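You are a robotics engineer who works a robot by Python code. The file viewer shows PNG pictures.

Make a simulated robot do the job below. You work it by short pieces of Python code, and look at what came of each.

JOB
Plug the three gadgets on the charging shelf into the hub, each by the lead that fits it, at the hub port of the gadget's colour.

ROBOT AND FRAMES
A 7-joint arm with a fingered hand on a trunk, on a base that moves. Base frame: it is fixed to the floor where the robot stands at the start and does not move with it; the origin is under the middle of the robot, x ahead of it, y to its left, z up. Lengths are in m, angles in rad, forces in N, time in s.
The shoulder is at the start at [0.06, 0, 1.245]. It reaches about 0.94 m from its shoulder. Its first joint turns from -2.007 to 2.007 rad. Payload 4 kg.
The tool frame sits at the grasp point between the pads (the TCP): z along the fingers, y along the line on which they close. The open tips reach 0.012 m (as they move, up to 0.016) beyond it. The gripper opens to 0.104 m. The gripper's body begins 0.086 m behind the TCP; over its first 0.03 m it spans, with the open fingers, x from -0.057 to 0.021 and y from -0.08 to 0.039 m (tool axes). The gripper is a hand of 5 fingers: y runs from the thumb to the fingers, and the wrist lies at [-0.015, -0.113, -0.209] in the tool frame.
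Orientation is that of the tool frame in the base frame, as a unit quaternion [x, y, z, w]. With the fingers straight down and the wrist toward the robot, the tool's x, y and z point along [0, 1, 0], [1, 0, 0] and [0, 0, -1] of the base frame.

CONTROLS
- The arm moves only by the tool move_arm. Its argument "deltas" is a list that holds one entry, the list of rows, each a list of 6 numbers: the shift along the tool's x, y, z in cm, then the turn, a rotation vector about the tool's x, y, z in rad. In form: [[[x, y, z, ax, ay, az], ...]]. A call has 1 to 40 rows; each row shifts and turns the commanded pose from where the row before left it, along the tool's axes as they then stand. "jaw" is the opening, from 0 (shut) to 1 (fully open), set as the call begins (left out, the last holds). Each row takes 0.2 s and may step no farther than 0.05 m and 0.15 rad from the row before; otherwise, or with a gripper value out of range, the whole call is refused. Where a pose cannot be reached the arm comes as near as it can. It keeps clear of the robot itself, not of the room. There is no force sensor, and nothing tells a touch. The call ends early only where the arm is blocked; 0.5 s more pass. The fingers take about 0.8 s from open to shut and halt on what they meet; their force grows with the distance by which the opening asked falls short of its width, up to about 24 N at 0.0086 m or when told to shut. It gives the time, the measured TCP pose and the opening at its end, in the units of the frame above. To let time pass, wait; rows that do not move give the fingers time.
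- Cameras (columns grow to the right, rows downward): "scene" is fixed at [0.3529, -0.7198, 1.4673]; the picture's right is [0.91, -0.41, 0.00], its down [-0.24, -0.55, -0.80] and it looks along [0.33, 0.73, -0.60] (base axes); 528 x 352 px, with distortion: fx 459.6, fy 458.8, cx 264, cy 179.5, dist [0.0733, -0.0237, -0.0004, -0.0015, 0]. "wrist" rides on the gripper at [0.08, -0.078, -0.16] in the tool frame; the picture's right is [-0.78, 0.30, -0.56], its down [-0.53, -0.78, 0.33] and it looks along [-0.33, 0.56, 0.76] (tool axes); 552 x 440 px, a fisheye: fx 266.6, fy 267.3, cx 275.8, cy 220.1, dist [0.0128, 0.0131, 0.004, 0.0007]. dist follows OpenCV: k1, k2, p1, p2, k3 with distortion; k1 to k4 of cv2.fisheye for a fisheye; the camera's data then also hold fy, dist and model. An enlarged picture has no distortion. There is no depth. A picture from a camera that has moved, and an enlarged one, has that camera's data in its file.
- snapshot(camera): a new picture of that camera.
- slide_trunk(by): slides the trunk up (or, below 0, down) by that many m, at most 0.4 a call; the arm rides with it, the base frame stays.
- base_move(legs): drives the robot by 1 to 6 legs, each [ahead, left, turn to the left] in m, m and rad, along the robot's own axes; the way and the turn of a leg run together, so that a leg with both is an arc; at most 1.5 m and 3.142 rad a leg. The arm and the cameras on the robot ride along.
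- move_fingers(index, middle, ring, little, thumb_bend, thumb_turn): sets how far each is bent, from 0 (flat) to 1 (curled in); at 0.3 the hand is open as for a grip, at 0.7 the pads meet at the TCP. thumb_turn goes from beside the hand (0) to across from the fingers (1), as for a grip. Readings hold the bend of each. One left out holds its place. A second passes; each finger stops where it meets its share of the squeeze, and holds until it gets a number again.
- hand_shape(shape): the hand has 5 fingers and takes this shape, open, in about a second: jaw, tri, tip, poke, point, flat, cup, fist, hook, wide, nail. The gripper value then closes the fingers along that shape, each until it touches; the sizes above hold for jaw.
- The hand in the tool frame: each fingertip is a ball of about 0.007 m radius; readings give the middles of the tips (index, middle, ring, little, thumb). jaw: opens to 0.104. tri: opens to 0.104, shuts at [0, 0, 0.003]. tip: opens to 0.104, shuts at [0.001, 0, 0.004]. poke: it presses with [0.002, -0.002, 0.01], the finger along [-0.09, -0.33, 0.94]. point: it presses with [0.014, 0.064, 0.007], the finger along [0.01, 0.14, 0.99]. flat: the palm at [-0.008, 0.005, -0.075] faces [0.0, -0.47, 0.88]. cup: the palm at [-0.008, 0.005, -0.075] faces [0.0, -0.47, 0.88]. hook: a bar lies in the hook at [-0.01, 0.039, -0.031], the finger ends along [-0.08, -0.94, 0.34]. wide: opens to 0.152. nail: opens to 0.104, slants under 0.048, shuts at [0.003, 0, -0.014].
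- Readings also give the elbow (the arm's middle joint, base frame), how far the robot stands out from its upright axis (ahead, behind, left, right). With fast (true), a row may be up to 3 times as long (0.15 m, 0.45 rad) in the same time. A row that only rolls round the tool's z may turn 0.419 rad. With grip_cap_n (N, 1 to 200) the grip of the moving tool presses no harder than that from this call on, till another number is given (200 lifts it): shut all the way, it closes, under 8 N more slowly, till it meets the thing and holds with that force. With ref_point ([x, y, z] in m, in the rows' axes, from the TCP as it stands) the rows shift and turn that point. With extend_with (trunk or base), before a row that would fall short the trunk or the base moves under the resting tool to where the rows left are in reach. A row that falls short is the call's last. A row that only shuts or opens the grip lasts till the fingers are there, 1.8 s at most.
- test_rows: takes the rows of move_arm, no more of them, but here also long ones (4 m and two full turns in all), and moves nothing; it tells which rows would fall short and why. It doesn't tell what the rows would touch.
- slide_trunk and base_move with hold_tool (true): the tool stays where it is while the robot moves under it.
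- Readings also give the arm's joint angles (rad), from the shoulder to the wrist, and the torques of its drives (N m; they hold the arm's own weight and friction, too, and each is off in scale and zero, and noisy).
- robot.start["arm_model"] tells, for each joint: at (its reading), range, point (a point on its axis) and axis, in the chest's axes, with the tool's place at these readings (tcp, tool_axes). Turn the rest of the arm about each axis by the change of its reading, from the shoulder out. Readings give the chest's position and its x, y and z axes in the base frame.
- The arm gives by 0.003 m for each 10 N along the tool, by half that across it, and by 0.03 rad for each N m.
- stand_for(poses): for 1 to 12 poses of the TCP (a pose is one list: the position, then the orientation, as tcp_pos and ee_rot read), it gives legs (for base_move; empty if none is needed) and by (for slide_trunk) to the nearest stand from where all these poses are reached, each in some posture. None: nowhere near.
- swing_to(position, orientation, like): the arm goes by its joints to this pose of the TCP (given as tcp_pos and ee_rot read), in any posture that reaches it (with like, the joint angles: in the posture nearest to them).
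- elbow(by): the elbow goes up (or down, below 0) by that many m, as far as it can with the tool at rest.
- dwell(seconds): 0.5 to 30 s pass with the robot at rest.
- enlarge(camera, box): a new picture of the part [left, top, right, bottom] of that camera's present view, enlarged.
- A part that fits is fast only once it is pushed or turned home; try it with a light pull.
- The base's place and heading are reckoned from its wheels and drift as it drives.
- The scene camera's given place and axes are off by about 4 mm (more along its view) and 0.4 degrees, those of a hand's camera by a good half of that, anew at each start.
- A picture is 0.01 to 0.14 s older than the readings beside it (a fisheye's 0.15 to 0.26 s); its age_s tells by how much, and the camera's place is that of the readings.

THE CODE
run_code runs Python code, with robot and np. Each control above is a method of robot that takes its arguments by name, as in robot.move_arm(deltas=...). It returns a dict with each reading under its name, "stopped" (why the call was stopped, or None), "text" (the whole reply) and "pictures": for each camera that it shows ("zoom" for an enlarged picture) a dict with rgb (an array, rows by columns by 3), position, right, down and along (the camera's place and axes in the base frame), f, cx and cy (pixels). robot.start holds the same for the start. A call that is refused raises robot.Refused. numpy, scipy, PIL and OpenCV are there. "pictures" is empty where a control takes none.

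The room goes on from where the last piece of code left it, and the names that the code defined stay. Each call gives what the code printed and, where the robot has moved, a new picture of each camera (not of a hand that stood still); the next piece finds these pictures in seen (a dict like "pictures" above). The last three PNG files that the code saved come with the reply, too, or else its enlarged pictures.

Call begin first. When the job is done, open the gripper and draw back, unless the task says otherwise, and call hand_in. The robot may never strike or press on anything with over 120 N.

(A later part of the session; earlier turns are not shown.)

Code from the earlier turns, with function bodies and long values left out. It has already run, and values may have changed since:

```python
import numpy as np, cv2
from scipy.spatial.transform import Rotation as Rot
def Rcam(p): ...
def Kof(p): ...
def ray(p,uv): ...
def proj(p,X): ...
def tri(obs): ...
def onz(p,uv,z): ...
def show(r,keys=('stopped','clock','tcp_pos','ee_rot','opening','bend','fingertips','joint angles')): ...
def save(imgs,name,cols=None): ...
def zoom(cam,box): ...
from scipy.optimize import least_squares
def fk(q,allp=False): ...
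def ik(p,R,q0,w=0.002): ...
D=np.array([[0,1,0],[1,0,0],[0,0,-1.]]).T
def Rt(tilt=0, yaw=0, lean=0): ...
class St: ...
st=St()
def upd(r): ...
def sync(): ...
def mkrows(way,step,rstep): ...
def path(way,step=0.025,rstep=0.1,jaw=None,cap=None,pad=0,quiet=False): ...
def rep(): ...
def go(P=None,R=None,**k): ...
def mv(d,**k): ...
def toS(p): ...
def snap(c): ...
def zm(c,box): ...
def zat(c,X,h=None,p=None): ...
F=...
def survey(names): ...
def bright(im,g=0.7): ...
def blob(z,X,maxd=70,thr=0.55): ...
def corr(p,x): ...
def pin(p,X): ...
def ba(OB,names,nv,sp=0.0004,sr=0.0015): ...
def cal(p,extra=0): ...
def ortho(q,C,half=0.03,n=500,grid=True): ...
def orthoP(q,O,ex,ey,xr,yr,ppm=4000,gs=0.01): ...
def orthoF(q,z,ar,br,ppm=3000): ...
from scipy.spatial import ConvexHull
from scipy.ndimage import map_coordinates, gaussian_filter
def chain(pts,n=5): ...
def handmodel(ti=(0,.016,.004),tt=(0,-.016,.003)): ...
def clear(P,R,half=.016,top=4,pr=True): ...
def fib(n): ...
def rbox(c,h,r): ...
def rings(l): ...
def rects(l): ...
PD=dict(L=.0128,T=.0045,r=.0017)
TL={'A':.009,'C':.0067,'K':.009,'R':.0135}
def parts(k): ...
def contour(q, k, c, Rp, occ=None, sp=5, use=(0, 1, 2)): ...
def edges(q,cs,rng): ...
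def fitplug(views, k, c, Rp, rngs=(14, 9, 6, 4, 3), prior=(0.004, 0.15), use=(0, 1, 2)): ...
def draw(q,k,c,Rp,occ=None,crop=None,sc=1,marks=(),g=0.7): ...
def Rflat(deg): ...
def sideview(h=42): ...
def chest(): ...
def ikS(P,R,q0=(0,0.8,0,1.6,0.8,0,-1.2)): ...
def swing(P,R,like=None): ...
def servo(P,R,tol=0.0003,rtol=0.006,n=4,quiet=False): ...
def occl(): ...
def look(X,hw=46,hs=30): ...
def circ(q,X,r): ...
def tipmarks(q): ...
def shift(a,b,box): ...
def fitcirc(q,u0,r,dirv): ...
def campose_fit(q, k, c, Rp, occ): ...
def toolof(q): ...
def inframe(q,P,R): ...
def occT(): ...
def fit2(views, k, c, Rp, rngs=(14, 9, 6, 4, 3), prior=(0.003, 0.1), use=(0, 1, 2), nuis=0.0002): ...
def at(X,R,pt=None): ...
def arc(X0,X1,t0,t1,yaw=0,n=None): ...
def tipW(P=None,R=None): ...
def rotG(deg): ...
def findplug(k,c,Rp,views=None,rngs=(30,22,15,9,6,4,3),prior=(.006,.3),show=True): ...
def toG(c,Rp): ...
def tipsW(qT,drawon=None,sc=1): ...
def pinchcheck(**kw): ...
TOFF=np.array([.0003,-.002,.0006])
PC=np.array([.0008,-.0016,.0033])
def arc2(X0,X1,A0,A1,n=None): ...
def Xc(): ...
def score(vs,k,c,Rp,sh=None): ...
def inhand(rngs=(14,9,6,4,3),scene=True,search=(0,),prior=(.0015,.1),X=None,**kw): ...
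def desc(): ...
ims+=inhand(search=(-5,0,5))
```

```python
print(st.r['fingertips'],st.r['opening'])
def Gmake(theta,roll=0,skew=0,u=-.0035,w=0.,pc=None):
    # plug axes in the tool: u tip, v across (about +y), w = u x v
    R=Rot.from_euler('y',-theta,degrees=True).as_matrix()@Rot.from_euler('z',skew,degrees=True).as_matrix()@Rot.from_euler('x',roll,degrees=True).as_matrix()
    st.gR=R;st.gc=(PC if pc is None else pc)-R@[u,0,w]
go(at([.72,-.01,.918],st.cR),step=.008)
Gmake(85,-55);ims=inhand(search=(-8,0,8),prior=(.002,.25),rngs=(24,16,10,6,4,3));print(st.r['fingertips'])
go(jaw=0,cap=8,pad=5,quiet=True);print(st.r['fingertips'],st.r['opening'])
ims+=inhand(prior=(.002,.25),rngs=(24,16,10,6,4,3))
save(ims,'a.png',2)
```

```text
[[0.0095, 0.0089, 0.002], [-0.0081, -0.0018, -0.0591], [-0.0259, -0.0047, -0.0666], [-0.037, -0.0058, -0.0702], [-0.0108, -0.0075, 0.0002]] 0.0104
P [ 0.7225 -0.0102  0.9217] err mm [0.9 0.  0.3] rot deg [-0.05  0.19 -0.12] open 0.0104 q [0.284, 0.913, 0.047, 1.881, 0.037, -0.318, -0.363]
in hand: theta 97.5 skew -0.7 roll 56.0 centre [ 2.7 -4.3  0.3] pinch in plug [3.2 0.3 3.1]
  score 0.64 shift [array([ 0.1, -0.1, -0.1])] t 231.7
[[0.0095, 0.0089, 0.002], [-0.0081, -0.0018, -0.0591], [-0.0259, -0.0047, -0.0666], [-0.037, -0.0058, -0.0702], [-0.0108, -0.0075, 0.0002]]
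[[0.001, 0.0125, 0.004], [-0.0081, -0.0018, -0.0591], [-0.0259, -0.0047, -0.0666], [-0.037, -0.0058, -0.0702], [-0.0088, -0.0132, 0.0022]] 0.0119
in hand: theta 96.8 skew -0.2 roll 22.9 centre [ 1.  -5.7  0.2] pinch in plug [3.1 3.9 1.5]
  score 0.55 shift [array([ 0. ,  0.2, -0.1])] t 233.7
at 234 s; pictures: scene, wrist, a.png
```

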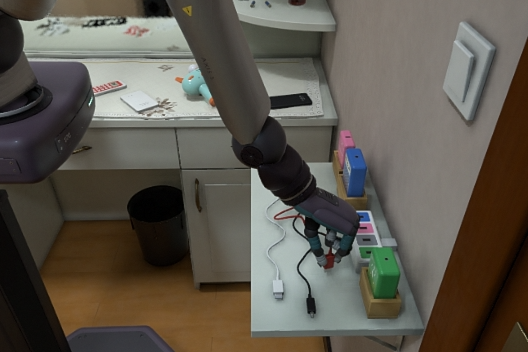

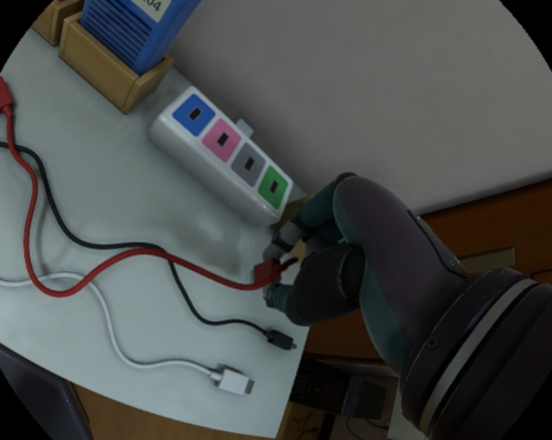

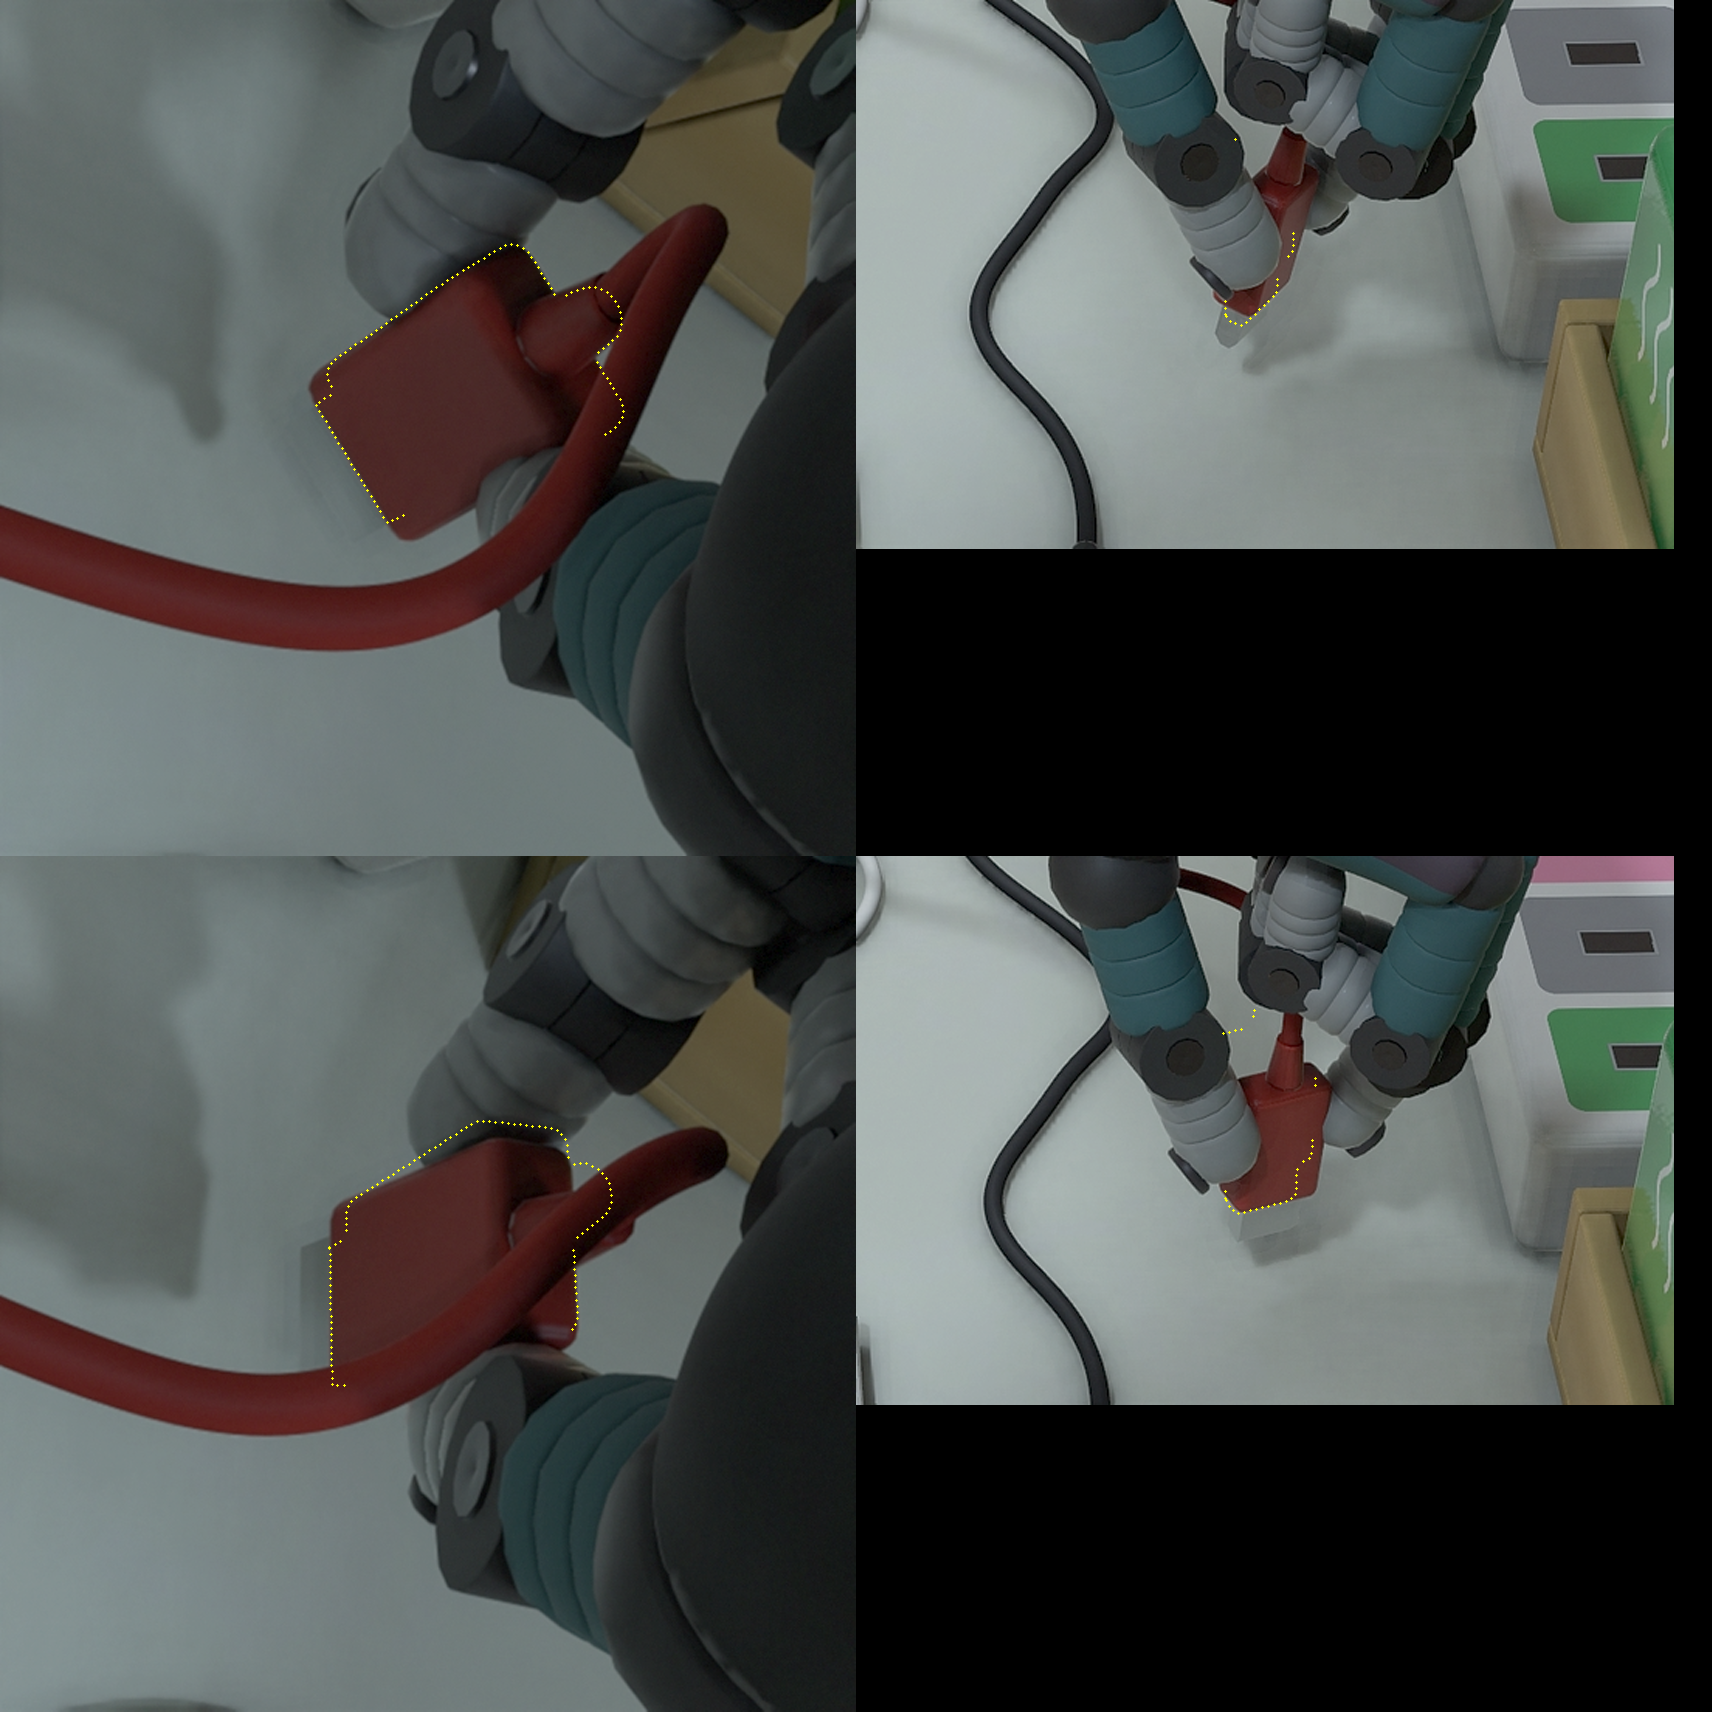

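```python
st.col='red'
def plugness(q):
    key='pl'+st.col
    if key not in q:
        im=gaussian_filter(q['rgb'].astype(float),(1,1,0));R_,G_,B_=im[...,0],im[...,1],im[...,2]
        if st.col=='red': s=np.clip(((R_-G_)/(R_+G_+8)-.05)/.25,0,1)
        elif st.col=='black':
            ref=np.percentile(im.mean(2),75);s=np.clip((.62-im.mean(2)/ref)/.35,0,1)
        else: s=None
        q[key]=s
    return q[key]
def edges(q,cs,rng):
    if 'sm' not in q: q['sm']=gaussian_filter((q['rgb']/255.)**0.7*255,(1,1,0))
    p2=np.array([c[1] for c in cs]);nn=np.array([c[2] for c in cs]);t=np.arange(-rng-2,rng+2.01,.5);tg=np.stack([-nn[:,1],nn[:,0]],1)
    pl=plugness(q) if len(cs[0])>3 else None;prof=0;pp=0
    for o in(-2,0,2):
        pts=p2[:,None]+t[None,:,None]*nn[:,None]+o*tg[:,None];xy=[pts[...,1],pts[...,0]]
        prof=prof+np.stack([map_coordinates(q['sm'][...,ch],xy,order=1,mode='nearest') for ch in range(3)],-1)/3
        if pl is not None: pp=pp+map_coordinates(pl,xy,order=1,mode='nearest')/3
    g=np.linalg.norm(prof[:,6:-2]-prof[:,2:-6],axis=2);tt=t[4:-4]
    if pl is not None:
        part=np.array([c[3] for c in cs])[:,None];ins,outs=pp[:,:-8],pp[:,8:]
        g=np.where(part==1,2*g*(1-ins)**2,g*np.clip(1.5*(ins-outs),0,1))
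    i=np.argmax(g*np.exp(-.5*(tt/(rng*.9))**2),1);gm=g[np.arange(len(i)),i]
    return p2+tt[i][:,None]*nn,np.clip(gm/12,0,1)*(np.abs(tt[i])<rng-.2)
def pinchnow():
    ft=np.array(st.r['fingertips']);return (ft[0]+ft[4])/2+TOFF
def inhand(rngs=(14,9,6,4,3),scene=True,search=(0,),prior=(.0015,.1),X=None,full=False,inits=None,**kw):
    upd(robot.dwell(seconds=.5));X=st.P+st.R@(st.gc+.004*st.gR[:,0]) if X is None else X;o=occT()
    qw=cal(zat('wrist',X,46));qs=cal(zat('scene',X,30));P,R=toolof(qw);st.last=(qw,qs,P,R)
    vs=[(inframe(qw,P,R),o,0)]+([(inframe(qs,P,R),o,1)] if scene else []);best=None
    if inits is None:
        inits=[]
        for dg in search:
            Q=Rot.from_euler('y',-dg,degrees=True).as_matrix();inits.append((PC+Q@(st.gc-PC),Q@st.gR))
    for c,Rp in inits:
        c,Rp,sh,e=fit2(vs,st.k,c,Rp,rngs,prior,**kw);s=score(vs,st.k,c,Rp,sh)
        if best is None or s>best[0]: best=(s,c,Rp,sh)
    s,st.gc,st.gR,sh=best;st.sh=sh;st.vs=vs;st.score=s;desc();print('  score',round(s,2),'shift',[(1000*x).round(1) for x in sh[1:]],'t',st.r['clock'])
    return [draw(q,st.k,st.gc+x,st.gR,None if full else o,sc=1.55) for (q,o,_),x in zip(vs,sh)]
def G(theta,roll=0,skew=0,u=-.0035,w=0.,pc=None):
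    R=Rot.from_euler('y',-theta,degrees=True).as_matrix()@Rot.from_euler('z',skew,degrees=True).as_matrix()@Rot.from_euler('x',-roll,degrees=True).as_matrix()
    return (pinchnow() if pc is None else pc)-R@[u,0,w],R
def desc():
    u=st.gR[:,0];th=np.degrees(np.arctan2(u[2],u[0]));ft=np.array(st.r['fingertips']);tp=(ft[[0,4]]+TOFF-st.gc)@st.gR
    print(f'in hand: theta {th:.1f} skew {np.degrees(np.arcsin(u[1])):.1f} roll {np.degrees(np.arcsin(st.gR[1,2])):.1f} centre',(1000*st.gc).round(1),'tips in plug',(1000*tp).round(1).tolist())
ims=inhand(inits=[G(t,23) for t in(70,80,90)],rngs=(20,14,9,6,4,3),full=True)
save(ims,'a.png',2)
```

```text
in hand: theta 88.4 skew -2.4 roll 21.9 centre [-1.8 -3.9  6.5] tips in plug [[-2.4, 13.6, 2.2], [-3.5, -13.1, 1.9]]
  score 0.74 shift [array([ 0. , -0.1,  0. ])] t 234.2
at 234 s; pictures: scene, wrist, a.png
```

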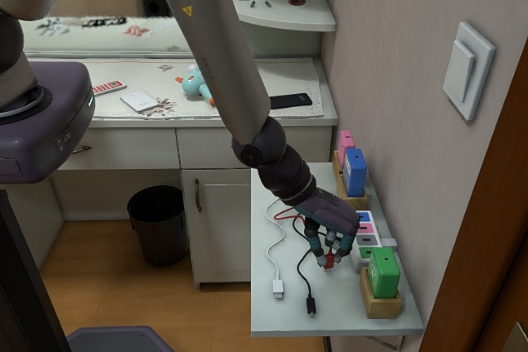

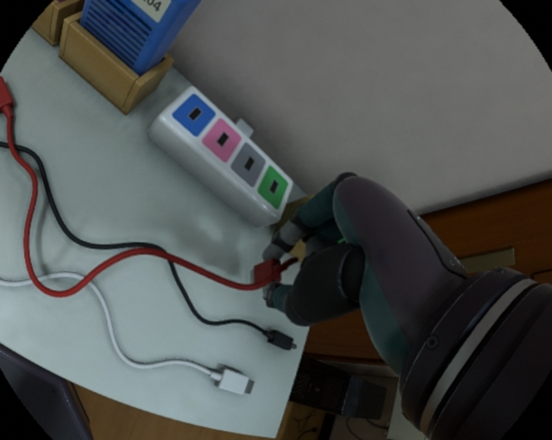

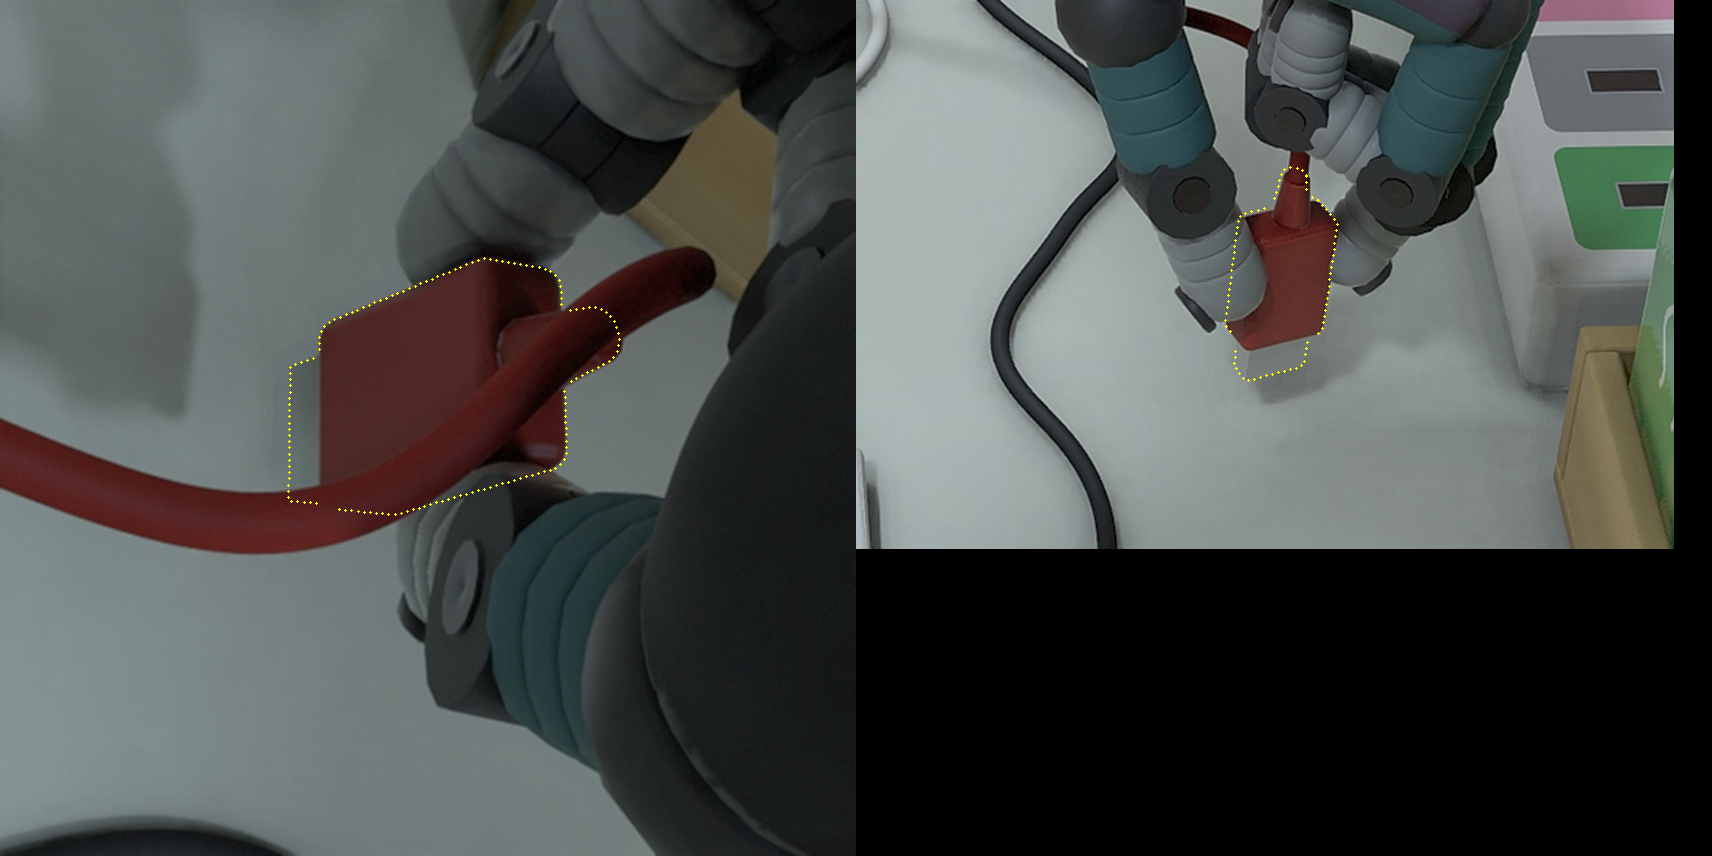

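```python
def Rins(sign=1): return np.array([[0,0,-1.],[sign,0,0],[0,-sign,0]]).T
def poseFor(sock,h,Rp=None):
    # tool pose that puts the plug's tip end h above the socket mouth
    Rp=Rins() if Rp is None else Rp;R=Rp@st.gR.T;tip=st.gc+(PD['L']+TL[st.k])*st.gR[:,0]
    return F[sock]+[0,0,h]-R@tip,R
for h in(.01,0,-.009):
    P,R=poseFor('hG',h);print(h,P,end='');clear(P+R@TOFF,R,.014,4)
print(Rot.from_matrix(R@D.T).as_euler('ZXY',degrees=True),ikS(P,R,st.r['joint angles']))
P,R=poseFor('hG',.02)
path([(st.cP+[0,0,.045],None),(P+[-.04,0.012,.012],R),(P+[0,.006,.005],R),(P,R)],step=.01,rstep=.06,pad=1)
ims=inhand(full=True);print(tipW()-F['hG'])
save(ims,'a.png',2)
```

```text
0.01 [0.7946 0.0086 0.9508] clear [(8.8, 'ring', 'green'), (16.0, 'little', 'green'), (16.2, 'index', 'wall'), (18.6, 'mid', 'green')]
0 [0.7946 0.0086 0.9408] clear [(2.7, 'ring', 'green'), (6.0, 'little', 'green'), (16.2, 'index', 'wall'), (16.8, 'thumb', 'hub')]
-0.009 [0.7946 0.0086 0.9318] clear [(-3.0, 'little', 'green'), (2.0, 'ring', 'green'), (7.8, 'thumb', 'hub'), (8.2, 'index', 'hub')]
[-21.9892  -1.5549  -2.3706] (array([-0.0006,  0.9799, -0.1811,  1.6652,  0.4884, -0.1664, -0.1866]), np.float64(1.113511977091677e-06), array([0.5148, 0.1086, 1.4397]))
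P [0.7948 0.0079 0.9605] err mm [ 0.2 -0.8 -0.3] rot deg [-0.09  0.3  -0.08] open 0.012 q [-0.037, 0.916, -0.232, 1.686, 0.497, -0.106, -0.182]
in hand: theta 89.9 skew -2.2 roll 22.1 centre [-2.8 -3.1  8.5] tips in plug [[-4.4, 13.2, 1.0], [-5.2, -13.5, 0.6]]
  score 0.57 shift [array([-0.2, -0.5,  0.2])] t 238.9
[ 0.0004 -0.0031  0.018 ]
at 239 s; pictures: scene, wrist, a.png
```

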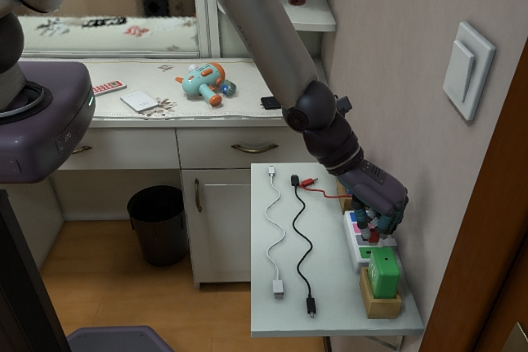

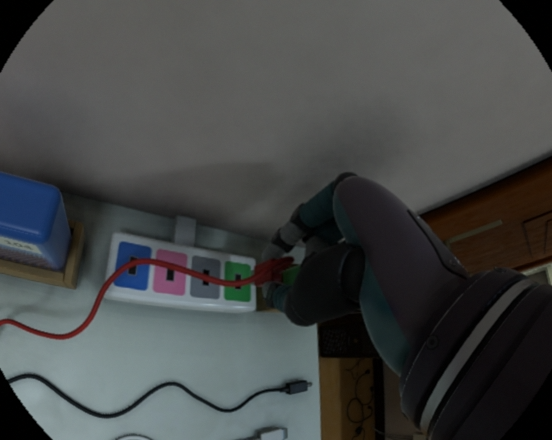

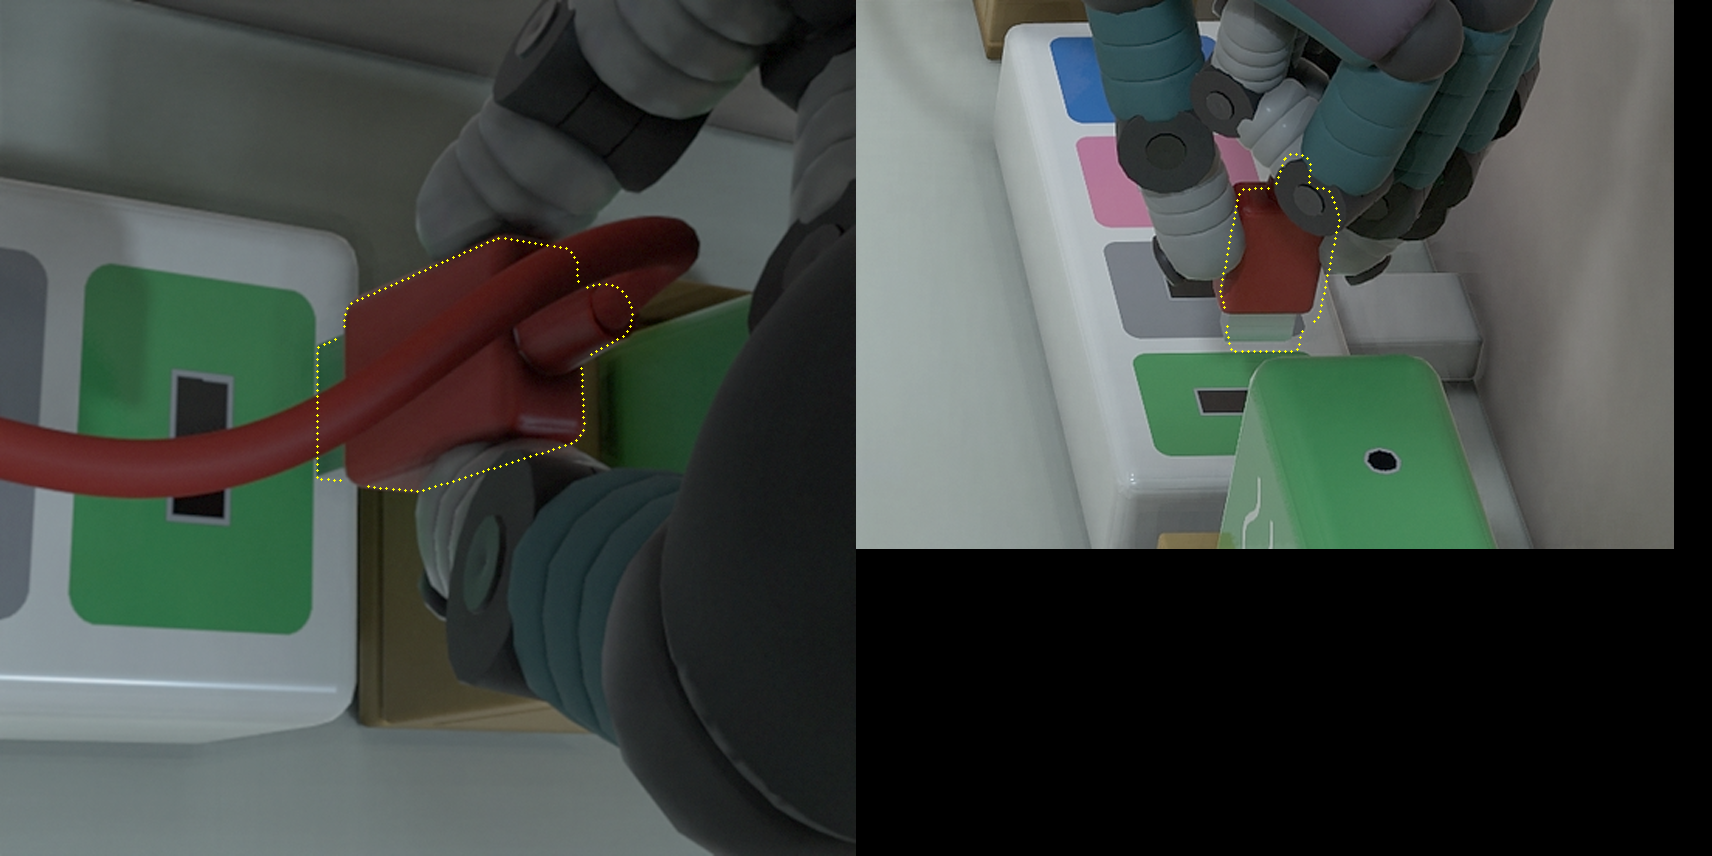

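```python
SK={'hG':(.0131,.0056),'hY':(.0131,.0056),'hP':(.0131,.0056),'hB':(.0131,.0056),'sP':(.0094,.0035),'sG':(.0044,),'sB':(.0065,)}
def sockpts(n):
    s=SK[n]
    if len(s)==1:
        t=np.linspace(0,2*np.pi,32,endpoint=False);N=np.stack([np.cos(t),np.sin(t),0*t],1);return F[n]+N*s[0]/2,np.stack([-N[:,1],N[:,0],0*t],1),N
    P=[];T=[];N=[]
    for sg in(-1,1):
        for t in np.linspace(-.42,.42,14): P.append([t*s[0],sg*s[1]/2,0]);T.append([1,0,0]);N.append([0,sg,0])
        for t in np.linspace(-.33,.33,6): P.append([sg*s[0]/2,t*s[1],0]);T.append([0,1,0]);N.append([sg,0,0])
    return F[n]+np.array(P),np.array(T,float),np.array(N,float)
def align(q,names,rngs=(18,10,5,3),prior=.0004):
    P,T,N=[np.concatenate(x) for x in zip(*[sockpts(n) for n in names])];g=gaussian_filter(q['rgb'].astype(float),(.8,.8,0));lo=g.min(2);hi=g.max(2);x=np.zeros(3)
    for rng in rngs:
        u=pin(q,P-x);tg=pin(q,P-x+1e-4*T)-u;tg/=np.linalg.norm(tg,axis=1)[:,None];nn=np.stack([tg[:,1],-tg[:,0]],1);nn*=np.sign(((pin(q,P-x+1e-4*N)-u)*nn).sum(1))[:,None]
        t=np.arange(-rng-2,rng+2.01,.5);pts=u[:,None]+t[None,:,None]*nn[:,None];xy=[pts[...,1],pts[...,0]]
        L=map_coordinates(lo,xy,order=1,mode='constant');H=map_coordinates(hi,xy,order=1,mode='constant',cval=255);ref=np.percentile(hi,80)
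        gr=(L[:,6:-2]-L[:,2:-6]).clip(0)*(H[:,:-8]<.5*ref)*((H[:,:-8]-L[:,:-8])<14+.15*H[:,:-8]);tt=t[4:-4]
        i=np.argmax(gr*np.exp(-.5*(tt/rng)**2),1);wt=np.clip(gr[np.arange(len(i)),i]/15,0,1);e=u+tt[i][:,None]*nn;fs=max(.7,rng/5)
        def f(x):
            r=((pin(q,P-x)-e)*nn).sum(1)*wt;return np.r_[np.sign(r)*fs*np.sqrt(np.log1p((r/fs)**2)),x/prior]
        s=least_squares(f,x,x_scale=1e-3);x=s.x
    q=dict(q);q['position']=q['position']+x;return q,x,int(((np.abs(s.fun[:-3])<1)&(wt>.5)).sum())
def meas(sock,names=None,rngs=(12,8,5,3),prior=(.002,.08),scene=True,inits=None,hw=46,use=(0,1,2)):
    upd(robot.dwell(seconds=.5));X=st.P+st.R@(st.gc+.008*st.gR[:,0])
    qw=cal(zat('wrist',X,hw));qs=cal(zat('scene',X,30));qw,x,n=align(qw,names or [sock]);P,R=toolof(qw);o=occT();o=np.c_[P+o[:,:3]@R.T,o[:,3]]
    vs=[(qw,o,0)]+([(qs,o,0)] if scene else []);best=None
    for gc,gR in (inits or [(st.gc,st.gR)]):
        c,Rp,sh,e=fit2(vs,st.k,P+R@gc,R@gR,rngs,prior,use=use);s=score(vs,st.k,c,Rp)
        if best is None or s>best[0]: best=(s,c,Rp)
    s,c,Rp=best;st.gc=R.T@(c-P);st.gR=R.T@Rp;st.wc,st.wR,st.wP,st.wRt=c,Rp,P,R;st.vsW=[qw,qs];st.score=s
    st.tip=c+(PD['L']+TL[st.k])*Rp[:,0]-F[sock];u=Rp[:,0];v=Rp[:,1]
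    print(f'tip-socket mm {(1000*st.tip).round(2)} lean a,b {np.degrees(np.arcsin(u[:2])).round(1)} yaw {np.degrees(np.arctan(v[1]/v[0])):.1f} | score {s:.2f} cam shift {(1000*x).round(1)} n {n} open {st.r["opening"]}');desc()
    return [draw(q,st.k,c,Rp,None,sc=2.2,crop=175 if i==0 else 130,marks=[sockpts(n)[0] for n in (names or [sock])]) for i,q in enumerate((qw,qs))]
ims=meas('hG',['hG','hY']);save(ims,'a.png')
```

```text
tip-socket mm [ 0.3  -3.98 17.58] lean a,b [-0.5 -1.6] yaw -0.0 | score 0.63 cam shift [-1.9 -1.   0.1] n 27 open 0.012
in hand: theta 90.0 skew -2.0 roll 22.1 centre [-2.6 -3.3  8. ] tips in plug [[-3.9, 13.2, 1.3], [-4.8, -13.4, 1.0]]
at 239 s; pictures: scene, wrist, a.png
```

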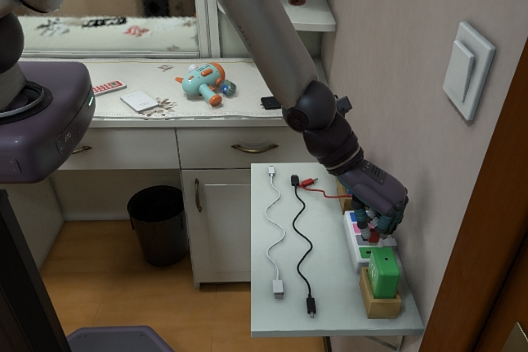

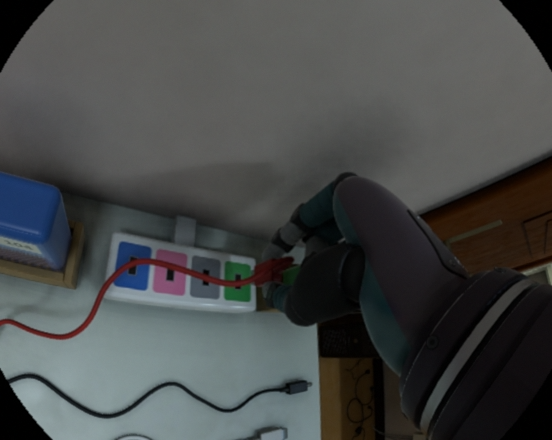

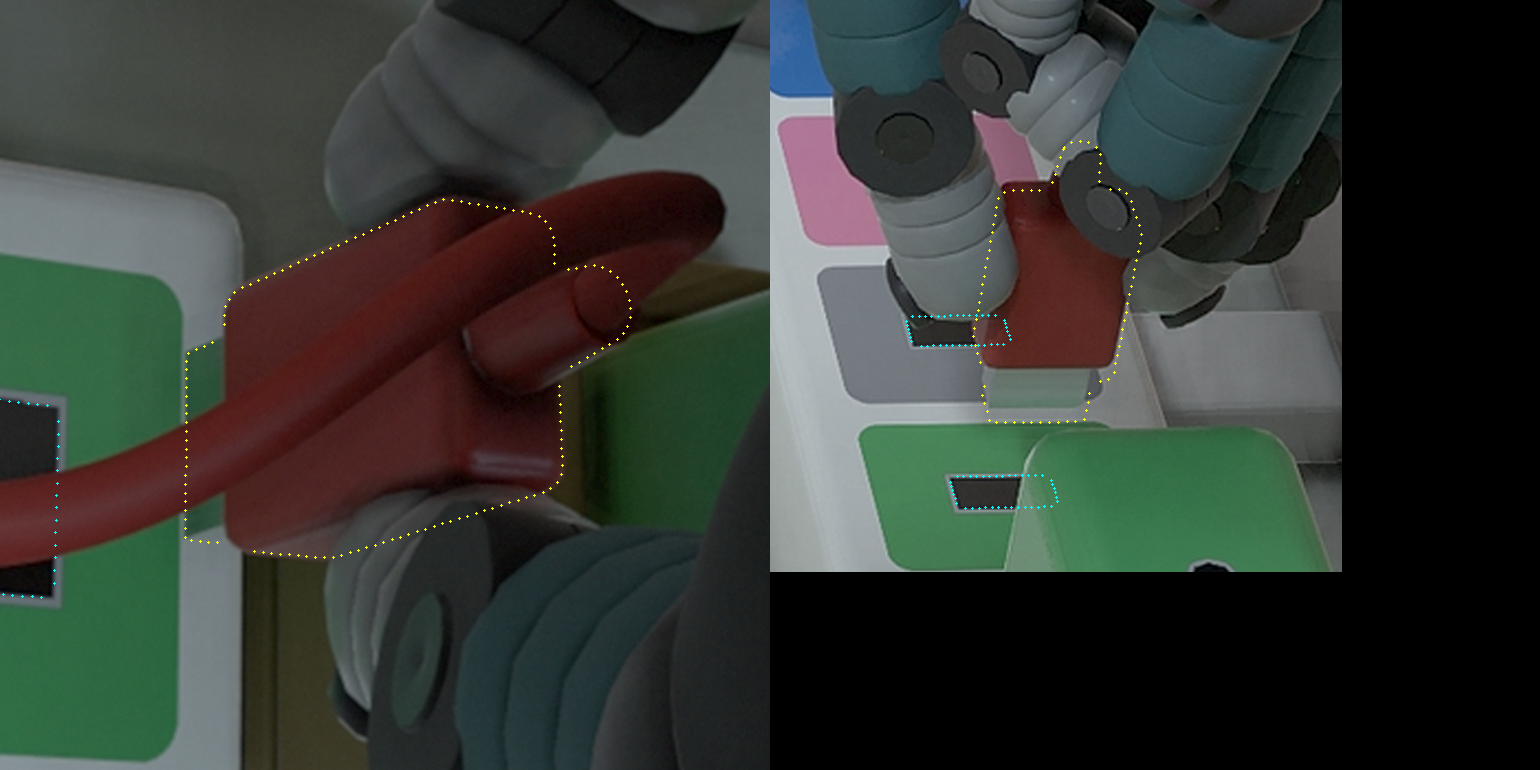

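```python
def contour(q,k,c,Rp,occ=None,sp=5,use=(0,1,2)):
    PP=parts(k);hs=[];cu=(q['position']-c)@Rp[:,0];front=cu>PD['L'];rear=cu<-PD['L']
    for Pm in PP:
        uv=pin(q,c+Pm@Rp.T);h=ConvexHull(uv);hs.append((uv,h))
    out=[]
    for j,(Pm,(uv,h)) in enumerate(zip(PP,hs)):
        if j not in use: continue
        v=np.r_[h.vertices,h.vertices[0]];seg=np.linalg.norm(np.diff(uv[v],axis=0),axis=1);cum=np.r_[0,np.cumsum(seg)]
        s=np.arange(0,cum[-1],sp);i=np.minimum(np.searchsorted(cum,s,'right')-1,len(seg)-1);t=((s-cum[i])/seg[i])[:,None]
        p3=Pm[v[i]]*(1-t)+Pm[v[i+1]]*t;p2=uv[v[i]]*(1-t)+uv[v[i+1]]*t;d=(uv[v[i+1]]-uv[v[i]])/seg[i][:,None];nn=np.stack([d[:,1],-d[:,0]],1)
        ok=(p2[:,0]>3)&(p2[:,0]<q['rgb'].shape[1]-4)&(p2[:,1]>3)&(p2[:,1]<q['rgb'].shape[0]-4)
        for jj,(u2,h2) in enumerate(hs):
            if jj==j or (j==0 and jj==1 and not front): continue
            ok&=(np.c_[p2,np.ones(len(p2))]@h2.equations.T).max(1)>3
        Xw=c+p3@Rp.T
        if occ is not None:
            dd=Xw-q['position'];ln=np.linalg.norm(dd,axis=1);dd/=ln[:,None];oc=occ[:,:3]-q['position'];tt=np.clip(dd@oc.T,0,ln[:,None]+.002)
            ok&=(np.linalg.norm(oc[None]-tt[...,None]*dd[:,None],axis=2)-occ[:,3]).min(1)>.0003
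        if getattr(st,'zmin',None) is not None: ok&=Xw[:,2]>st.zmin
        out+=[(a,b,n_,j) for a,b,n_ in zip(p3[ok],p2[ok],nn[ok])]
    return out
ims=meas('hG',['hG','hY'])
def steer(h,gain=1,rot=True,step=.003,lean_b=0):
    # move so that the tip comes to h above the socket and the plug stands upright
    Q=np.eye(3)
    if rot:
        rv=Rot.from_matrix(Rot.from_euler('x',lean_b,degrees=True).as_matrix()@Rins(st.sign)@st.wR.T).as_rotvec()
        if st.k in 'KR': rv[2]=0
        Q=Rot.from_rotvec(rv).as_matrix()
    tipc=tipW(st.cP,st.cR);d=np.array([-gain*st.tip[0],-gain*st.tip[1],h-st.tip[2]])
    go(tipc+d+Q@(st.cP-tipc),Q@st.cR,step=step,rstep=.03,pad=1,quiet=True)
st.sign=1
steer(.006);ims+=meas('hG',['hG','hY']);save(ims,'a.png',2)
```

```text
tip-socket mm [ 0.02 -3.08 19.04] lean a,b [-0.5 -1.6] yaw -0.2 | score 0.66 cam shift [-1.9 -1.   0.1] n 27 open 0.012
in hand: theta 90.0 skew -2.0 roll 21.9 centre [-1.9 -3.8  6.6] tips in plug [[-2.4, 13.5, 2.1], [-3.4, -13.2, 1.8]]
tip-socket mm [-0.27 -0.12  6.47] lean a,b [-0.1  0.9] yaw -0.6 | score 0.66 cam shift [-1.1 -1.2  0.8] n 49 open 0.012
in hand: theta 89.6 skew -2.4 roll 21.4 centre [-1.9 -3.8  6.5] tips in plug [[-2.4, 13.6, 1.9], [-3.2, -13.1, 1.9]]
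at 242 s; pictures: scene, wrist, a.png
```

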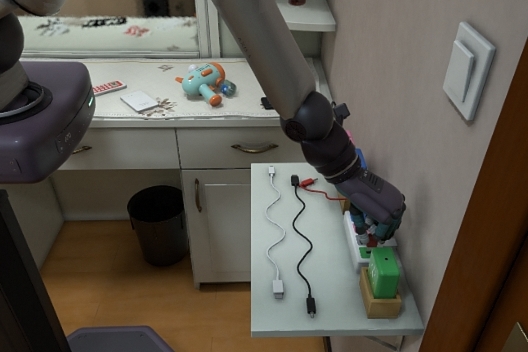

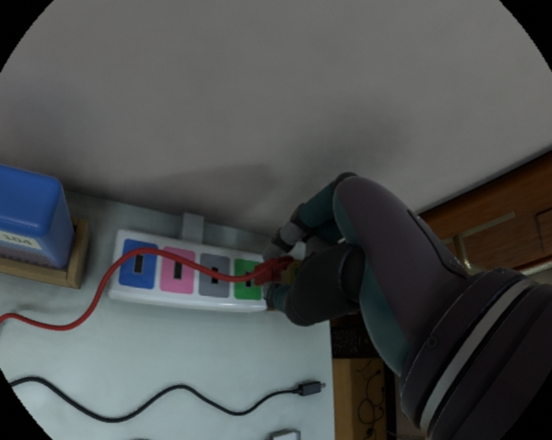

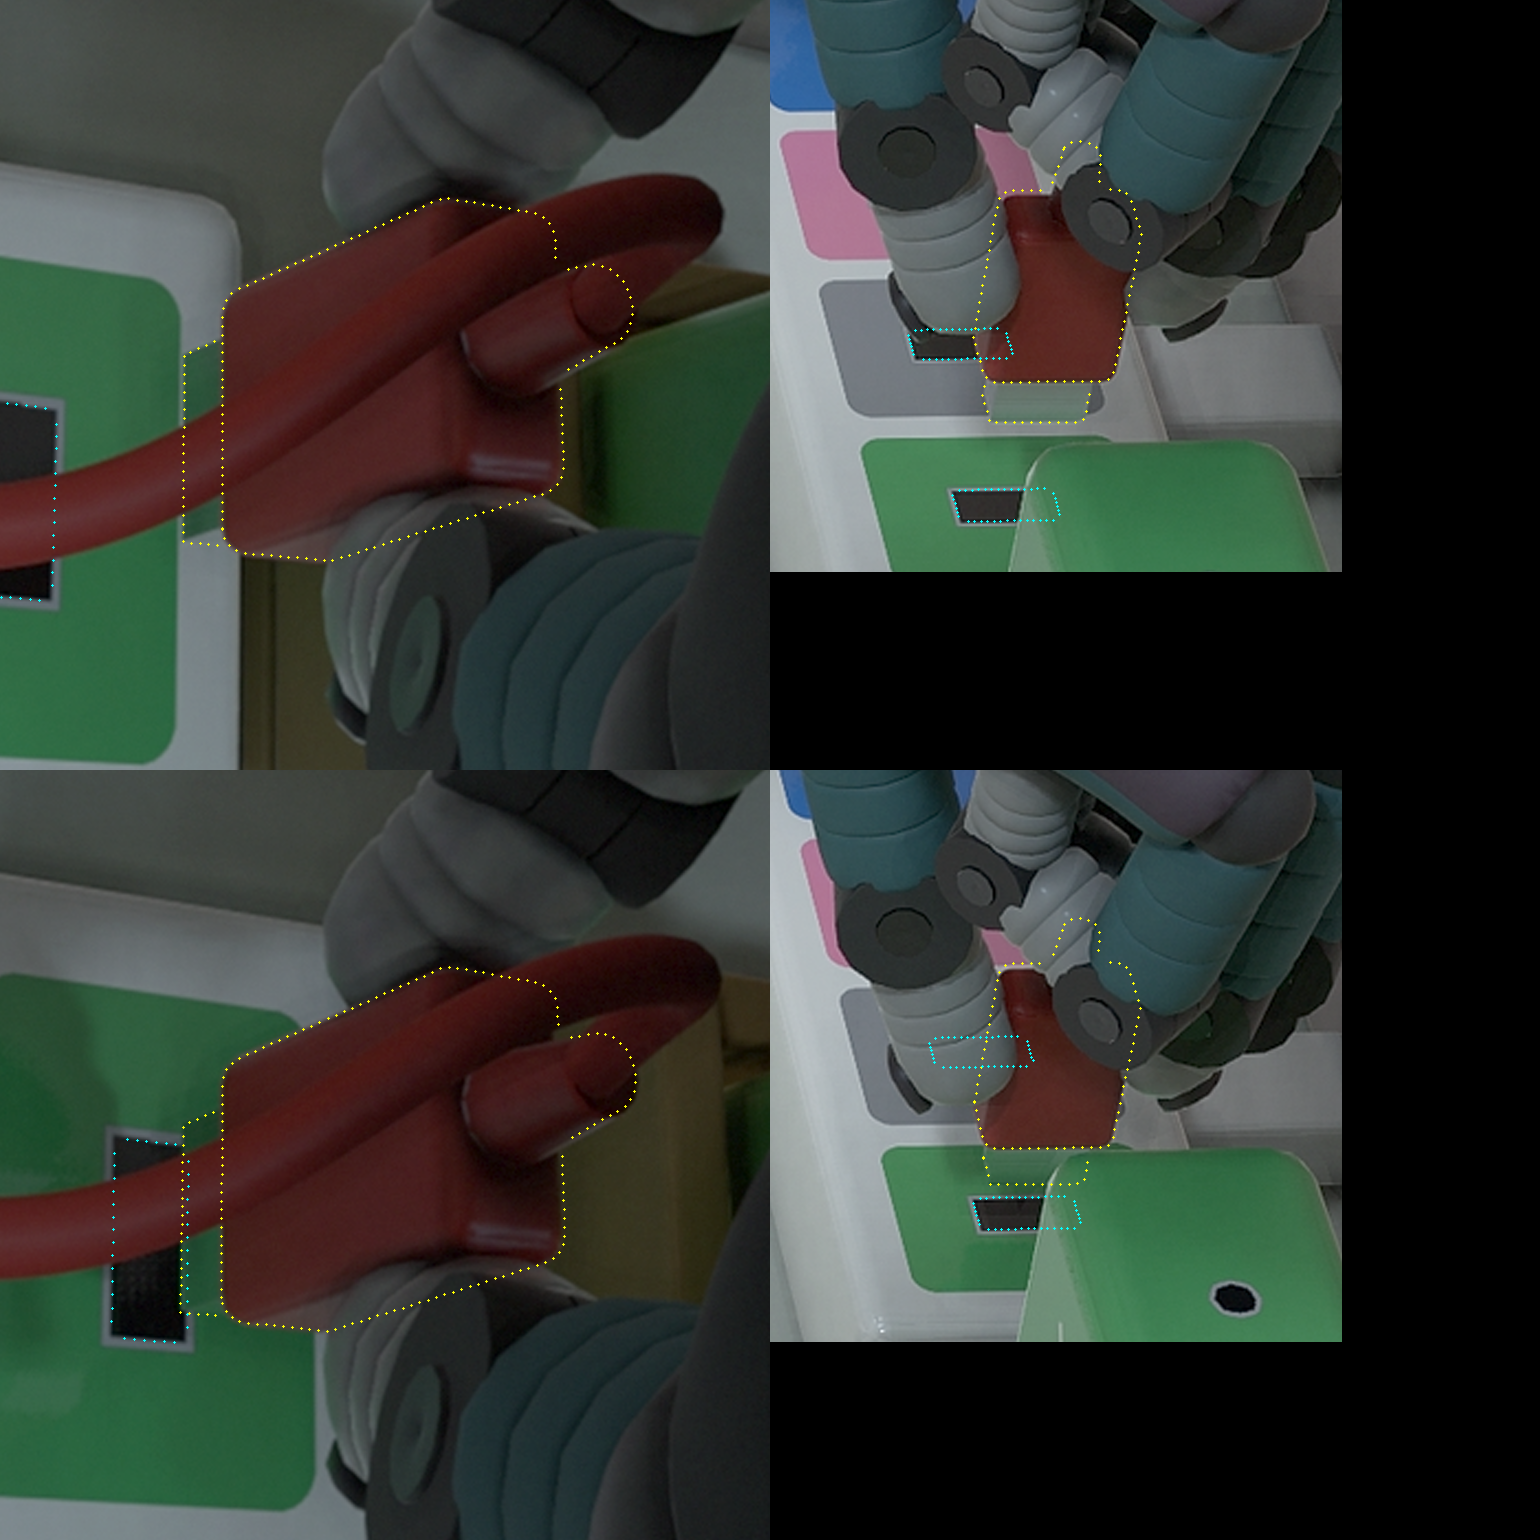

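```python
st.zmin=F['hG'][2]+.0003
steer(.002,rot=False,step=.002);ims=meas('hG',['hG','hY'],rngs=(8,5,3))
if np.abs(st.tip[:2]).max()<.0006:
    steer(-.002,rot=False,step=.001);ims+=meas('hG',['hG','hY'],rngs=(8,5,3))
clear(st.wP+st.wRt@TOFF,st.wRt,.014)
save(ims,'a.png',2)
```

```text
tip-socket mm [-0.2   0.26  1.13] lean a,b [-0.   1.1] yaw -0.7 | score 0.64 cam shift [ 0.8 -1.2  0.8] n 43 open 0.012
in hand: theta 89.5 skew -2.4 roll 21.4 centre [-2.2 -3.6  7.2] tips in plug [[-3.1, 13.4, 1.5], [-3.9, -13.3, 1.5]]
tip-socket mm [ 0.48 -0.24 -0.98] lean a,b [ 0.5 -0.6] yaw -0.9 | score 0.59 cam shift [-1.4 -1.6  0.7] n 42 open 0.012
in hand: theta 90.8 skew -1.4 roll 21.3 centre [-1.9 -3.9  6. ] tips in plug [[-2.9, 14.2, 1.8], [-2.9, -13.0, 2.1]]
 clear [(0.6, 'ring', 'green'), (2.8, 'little', 'green'), (15.4, 'thumb', 'hub'), (15.7, 'index', 'hub')]
at 245 s; pictures: scene, wrist, a.png
```

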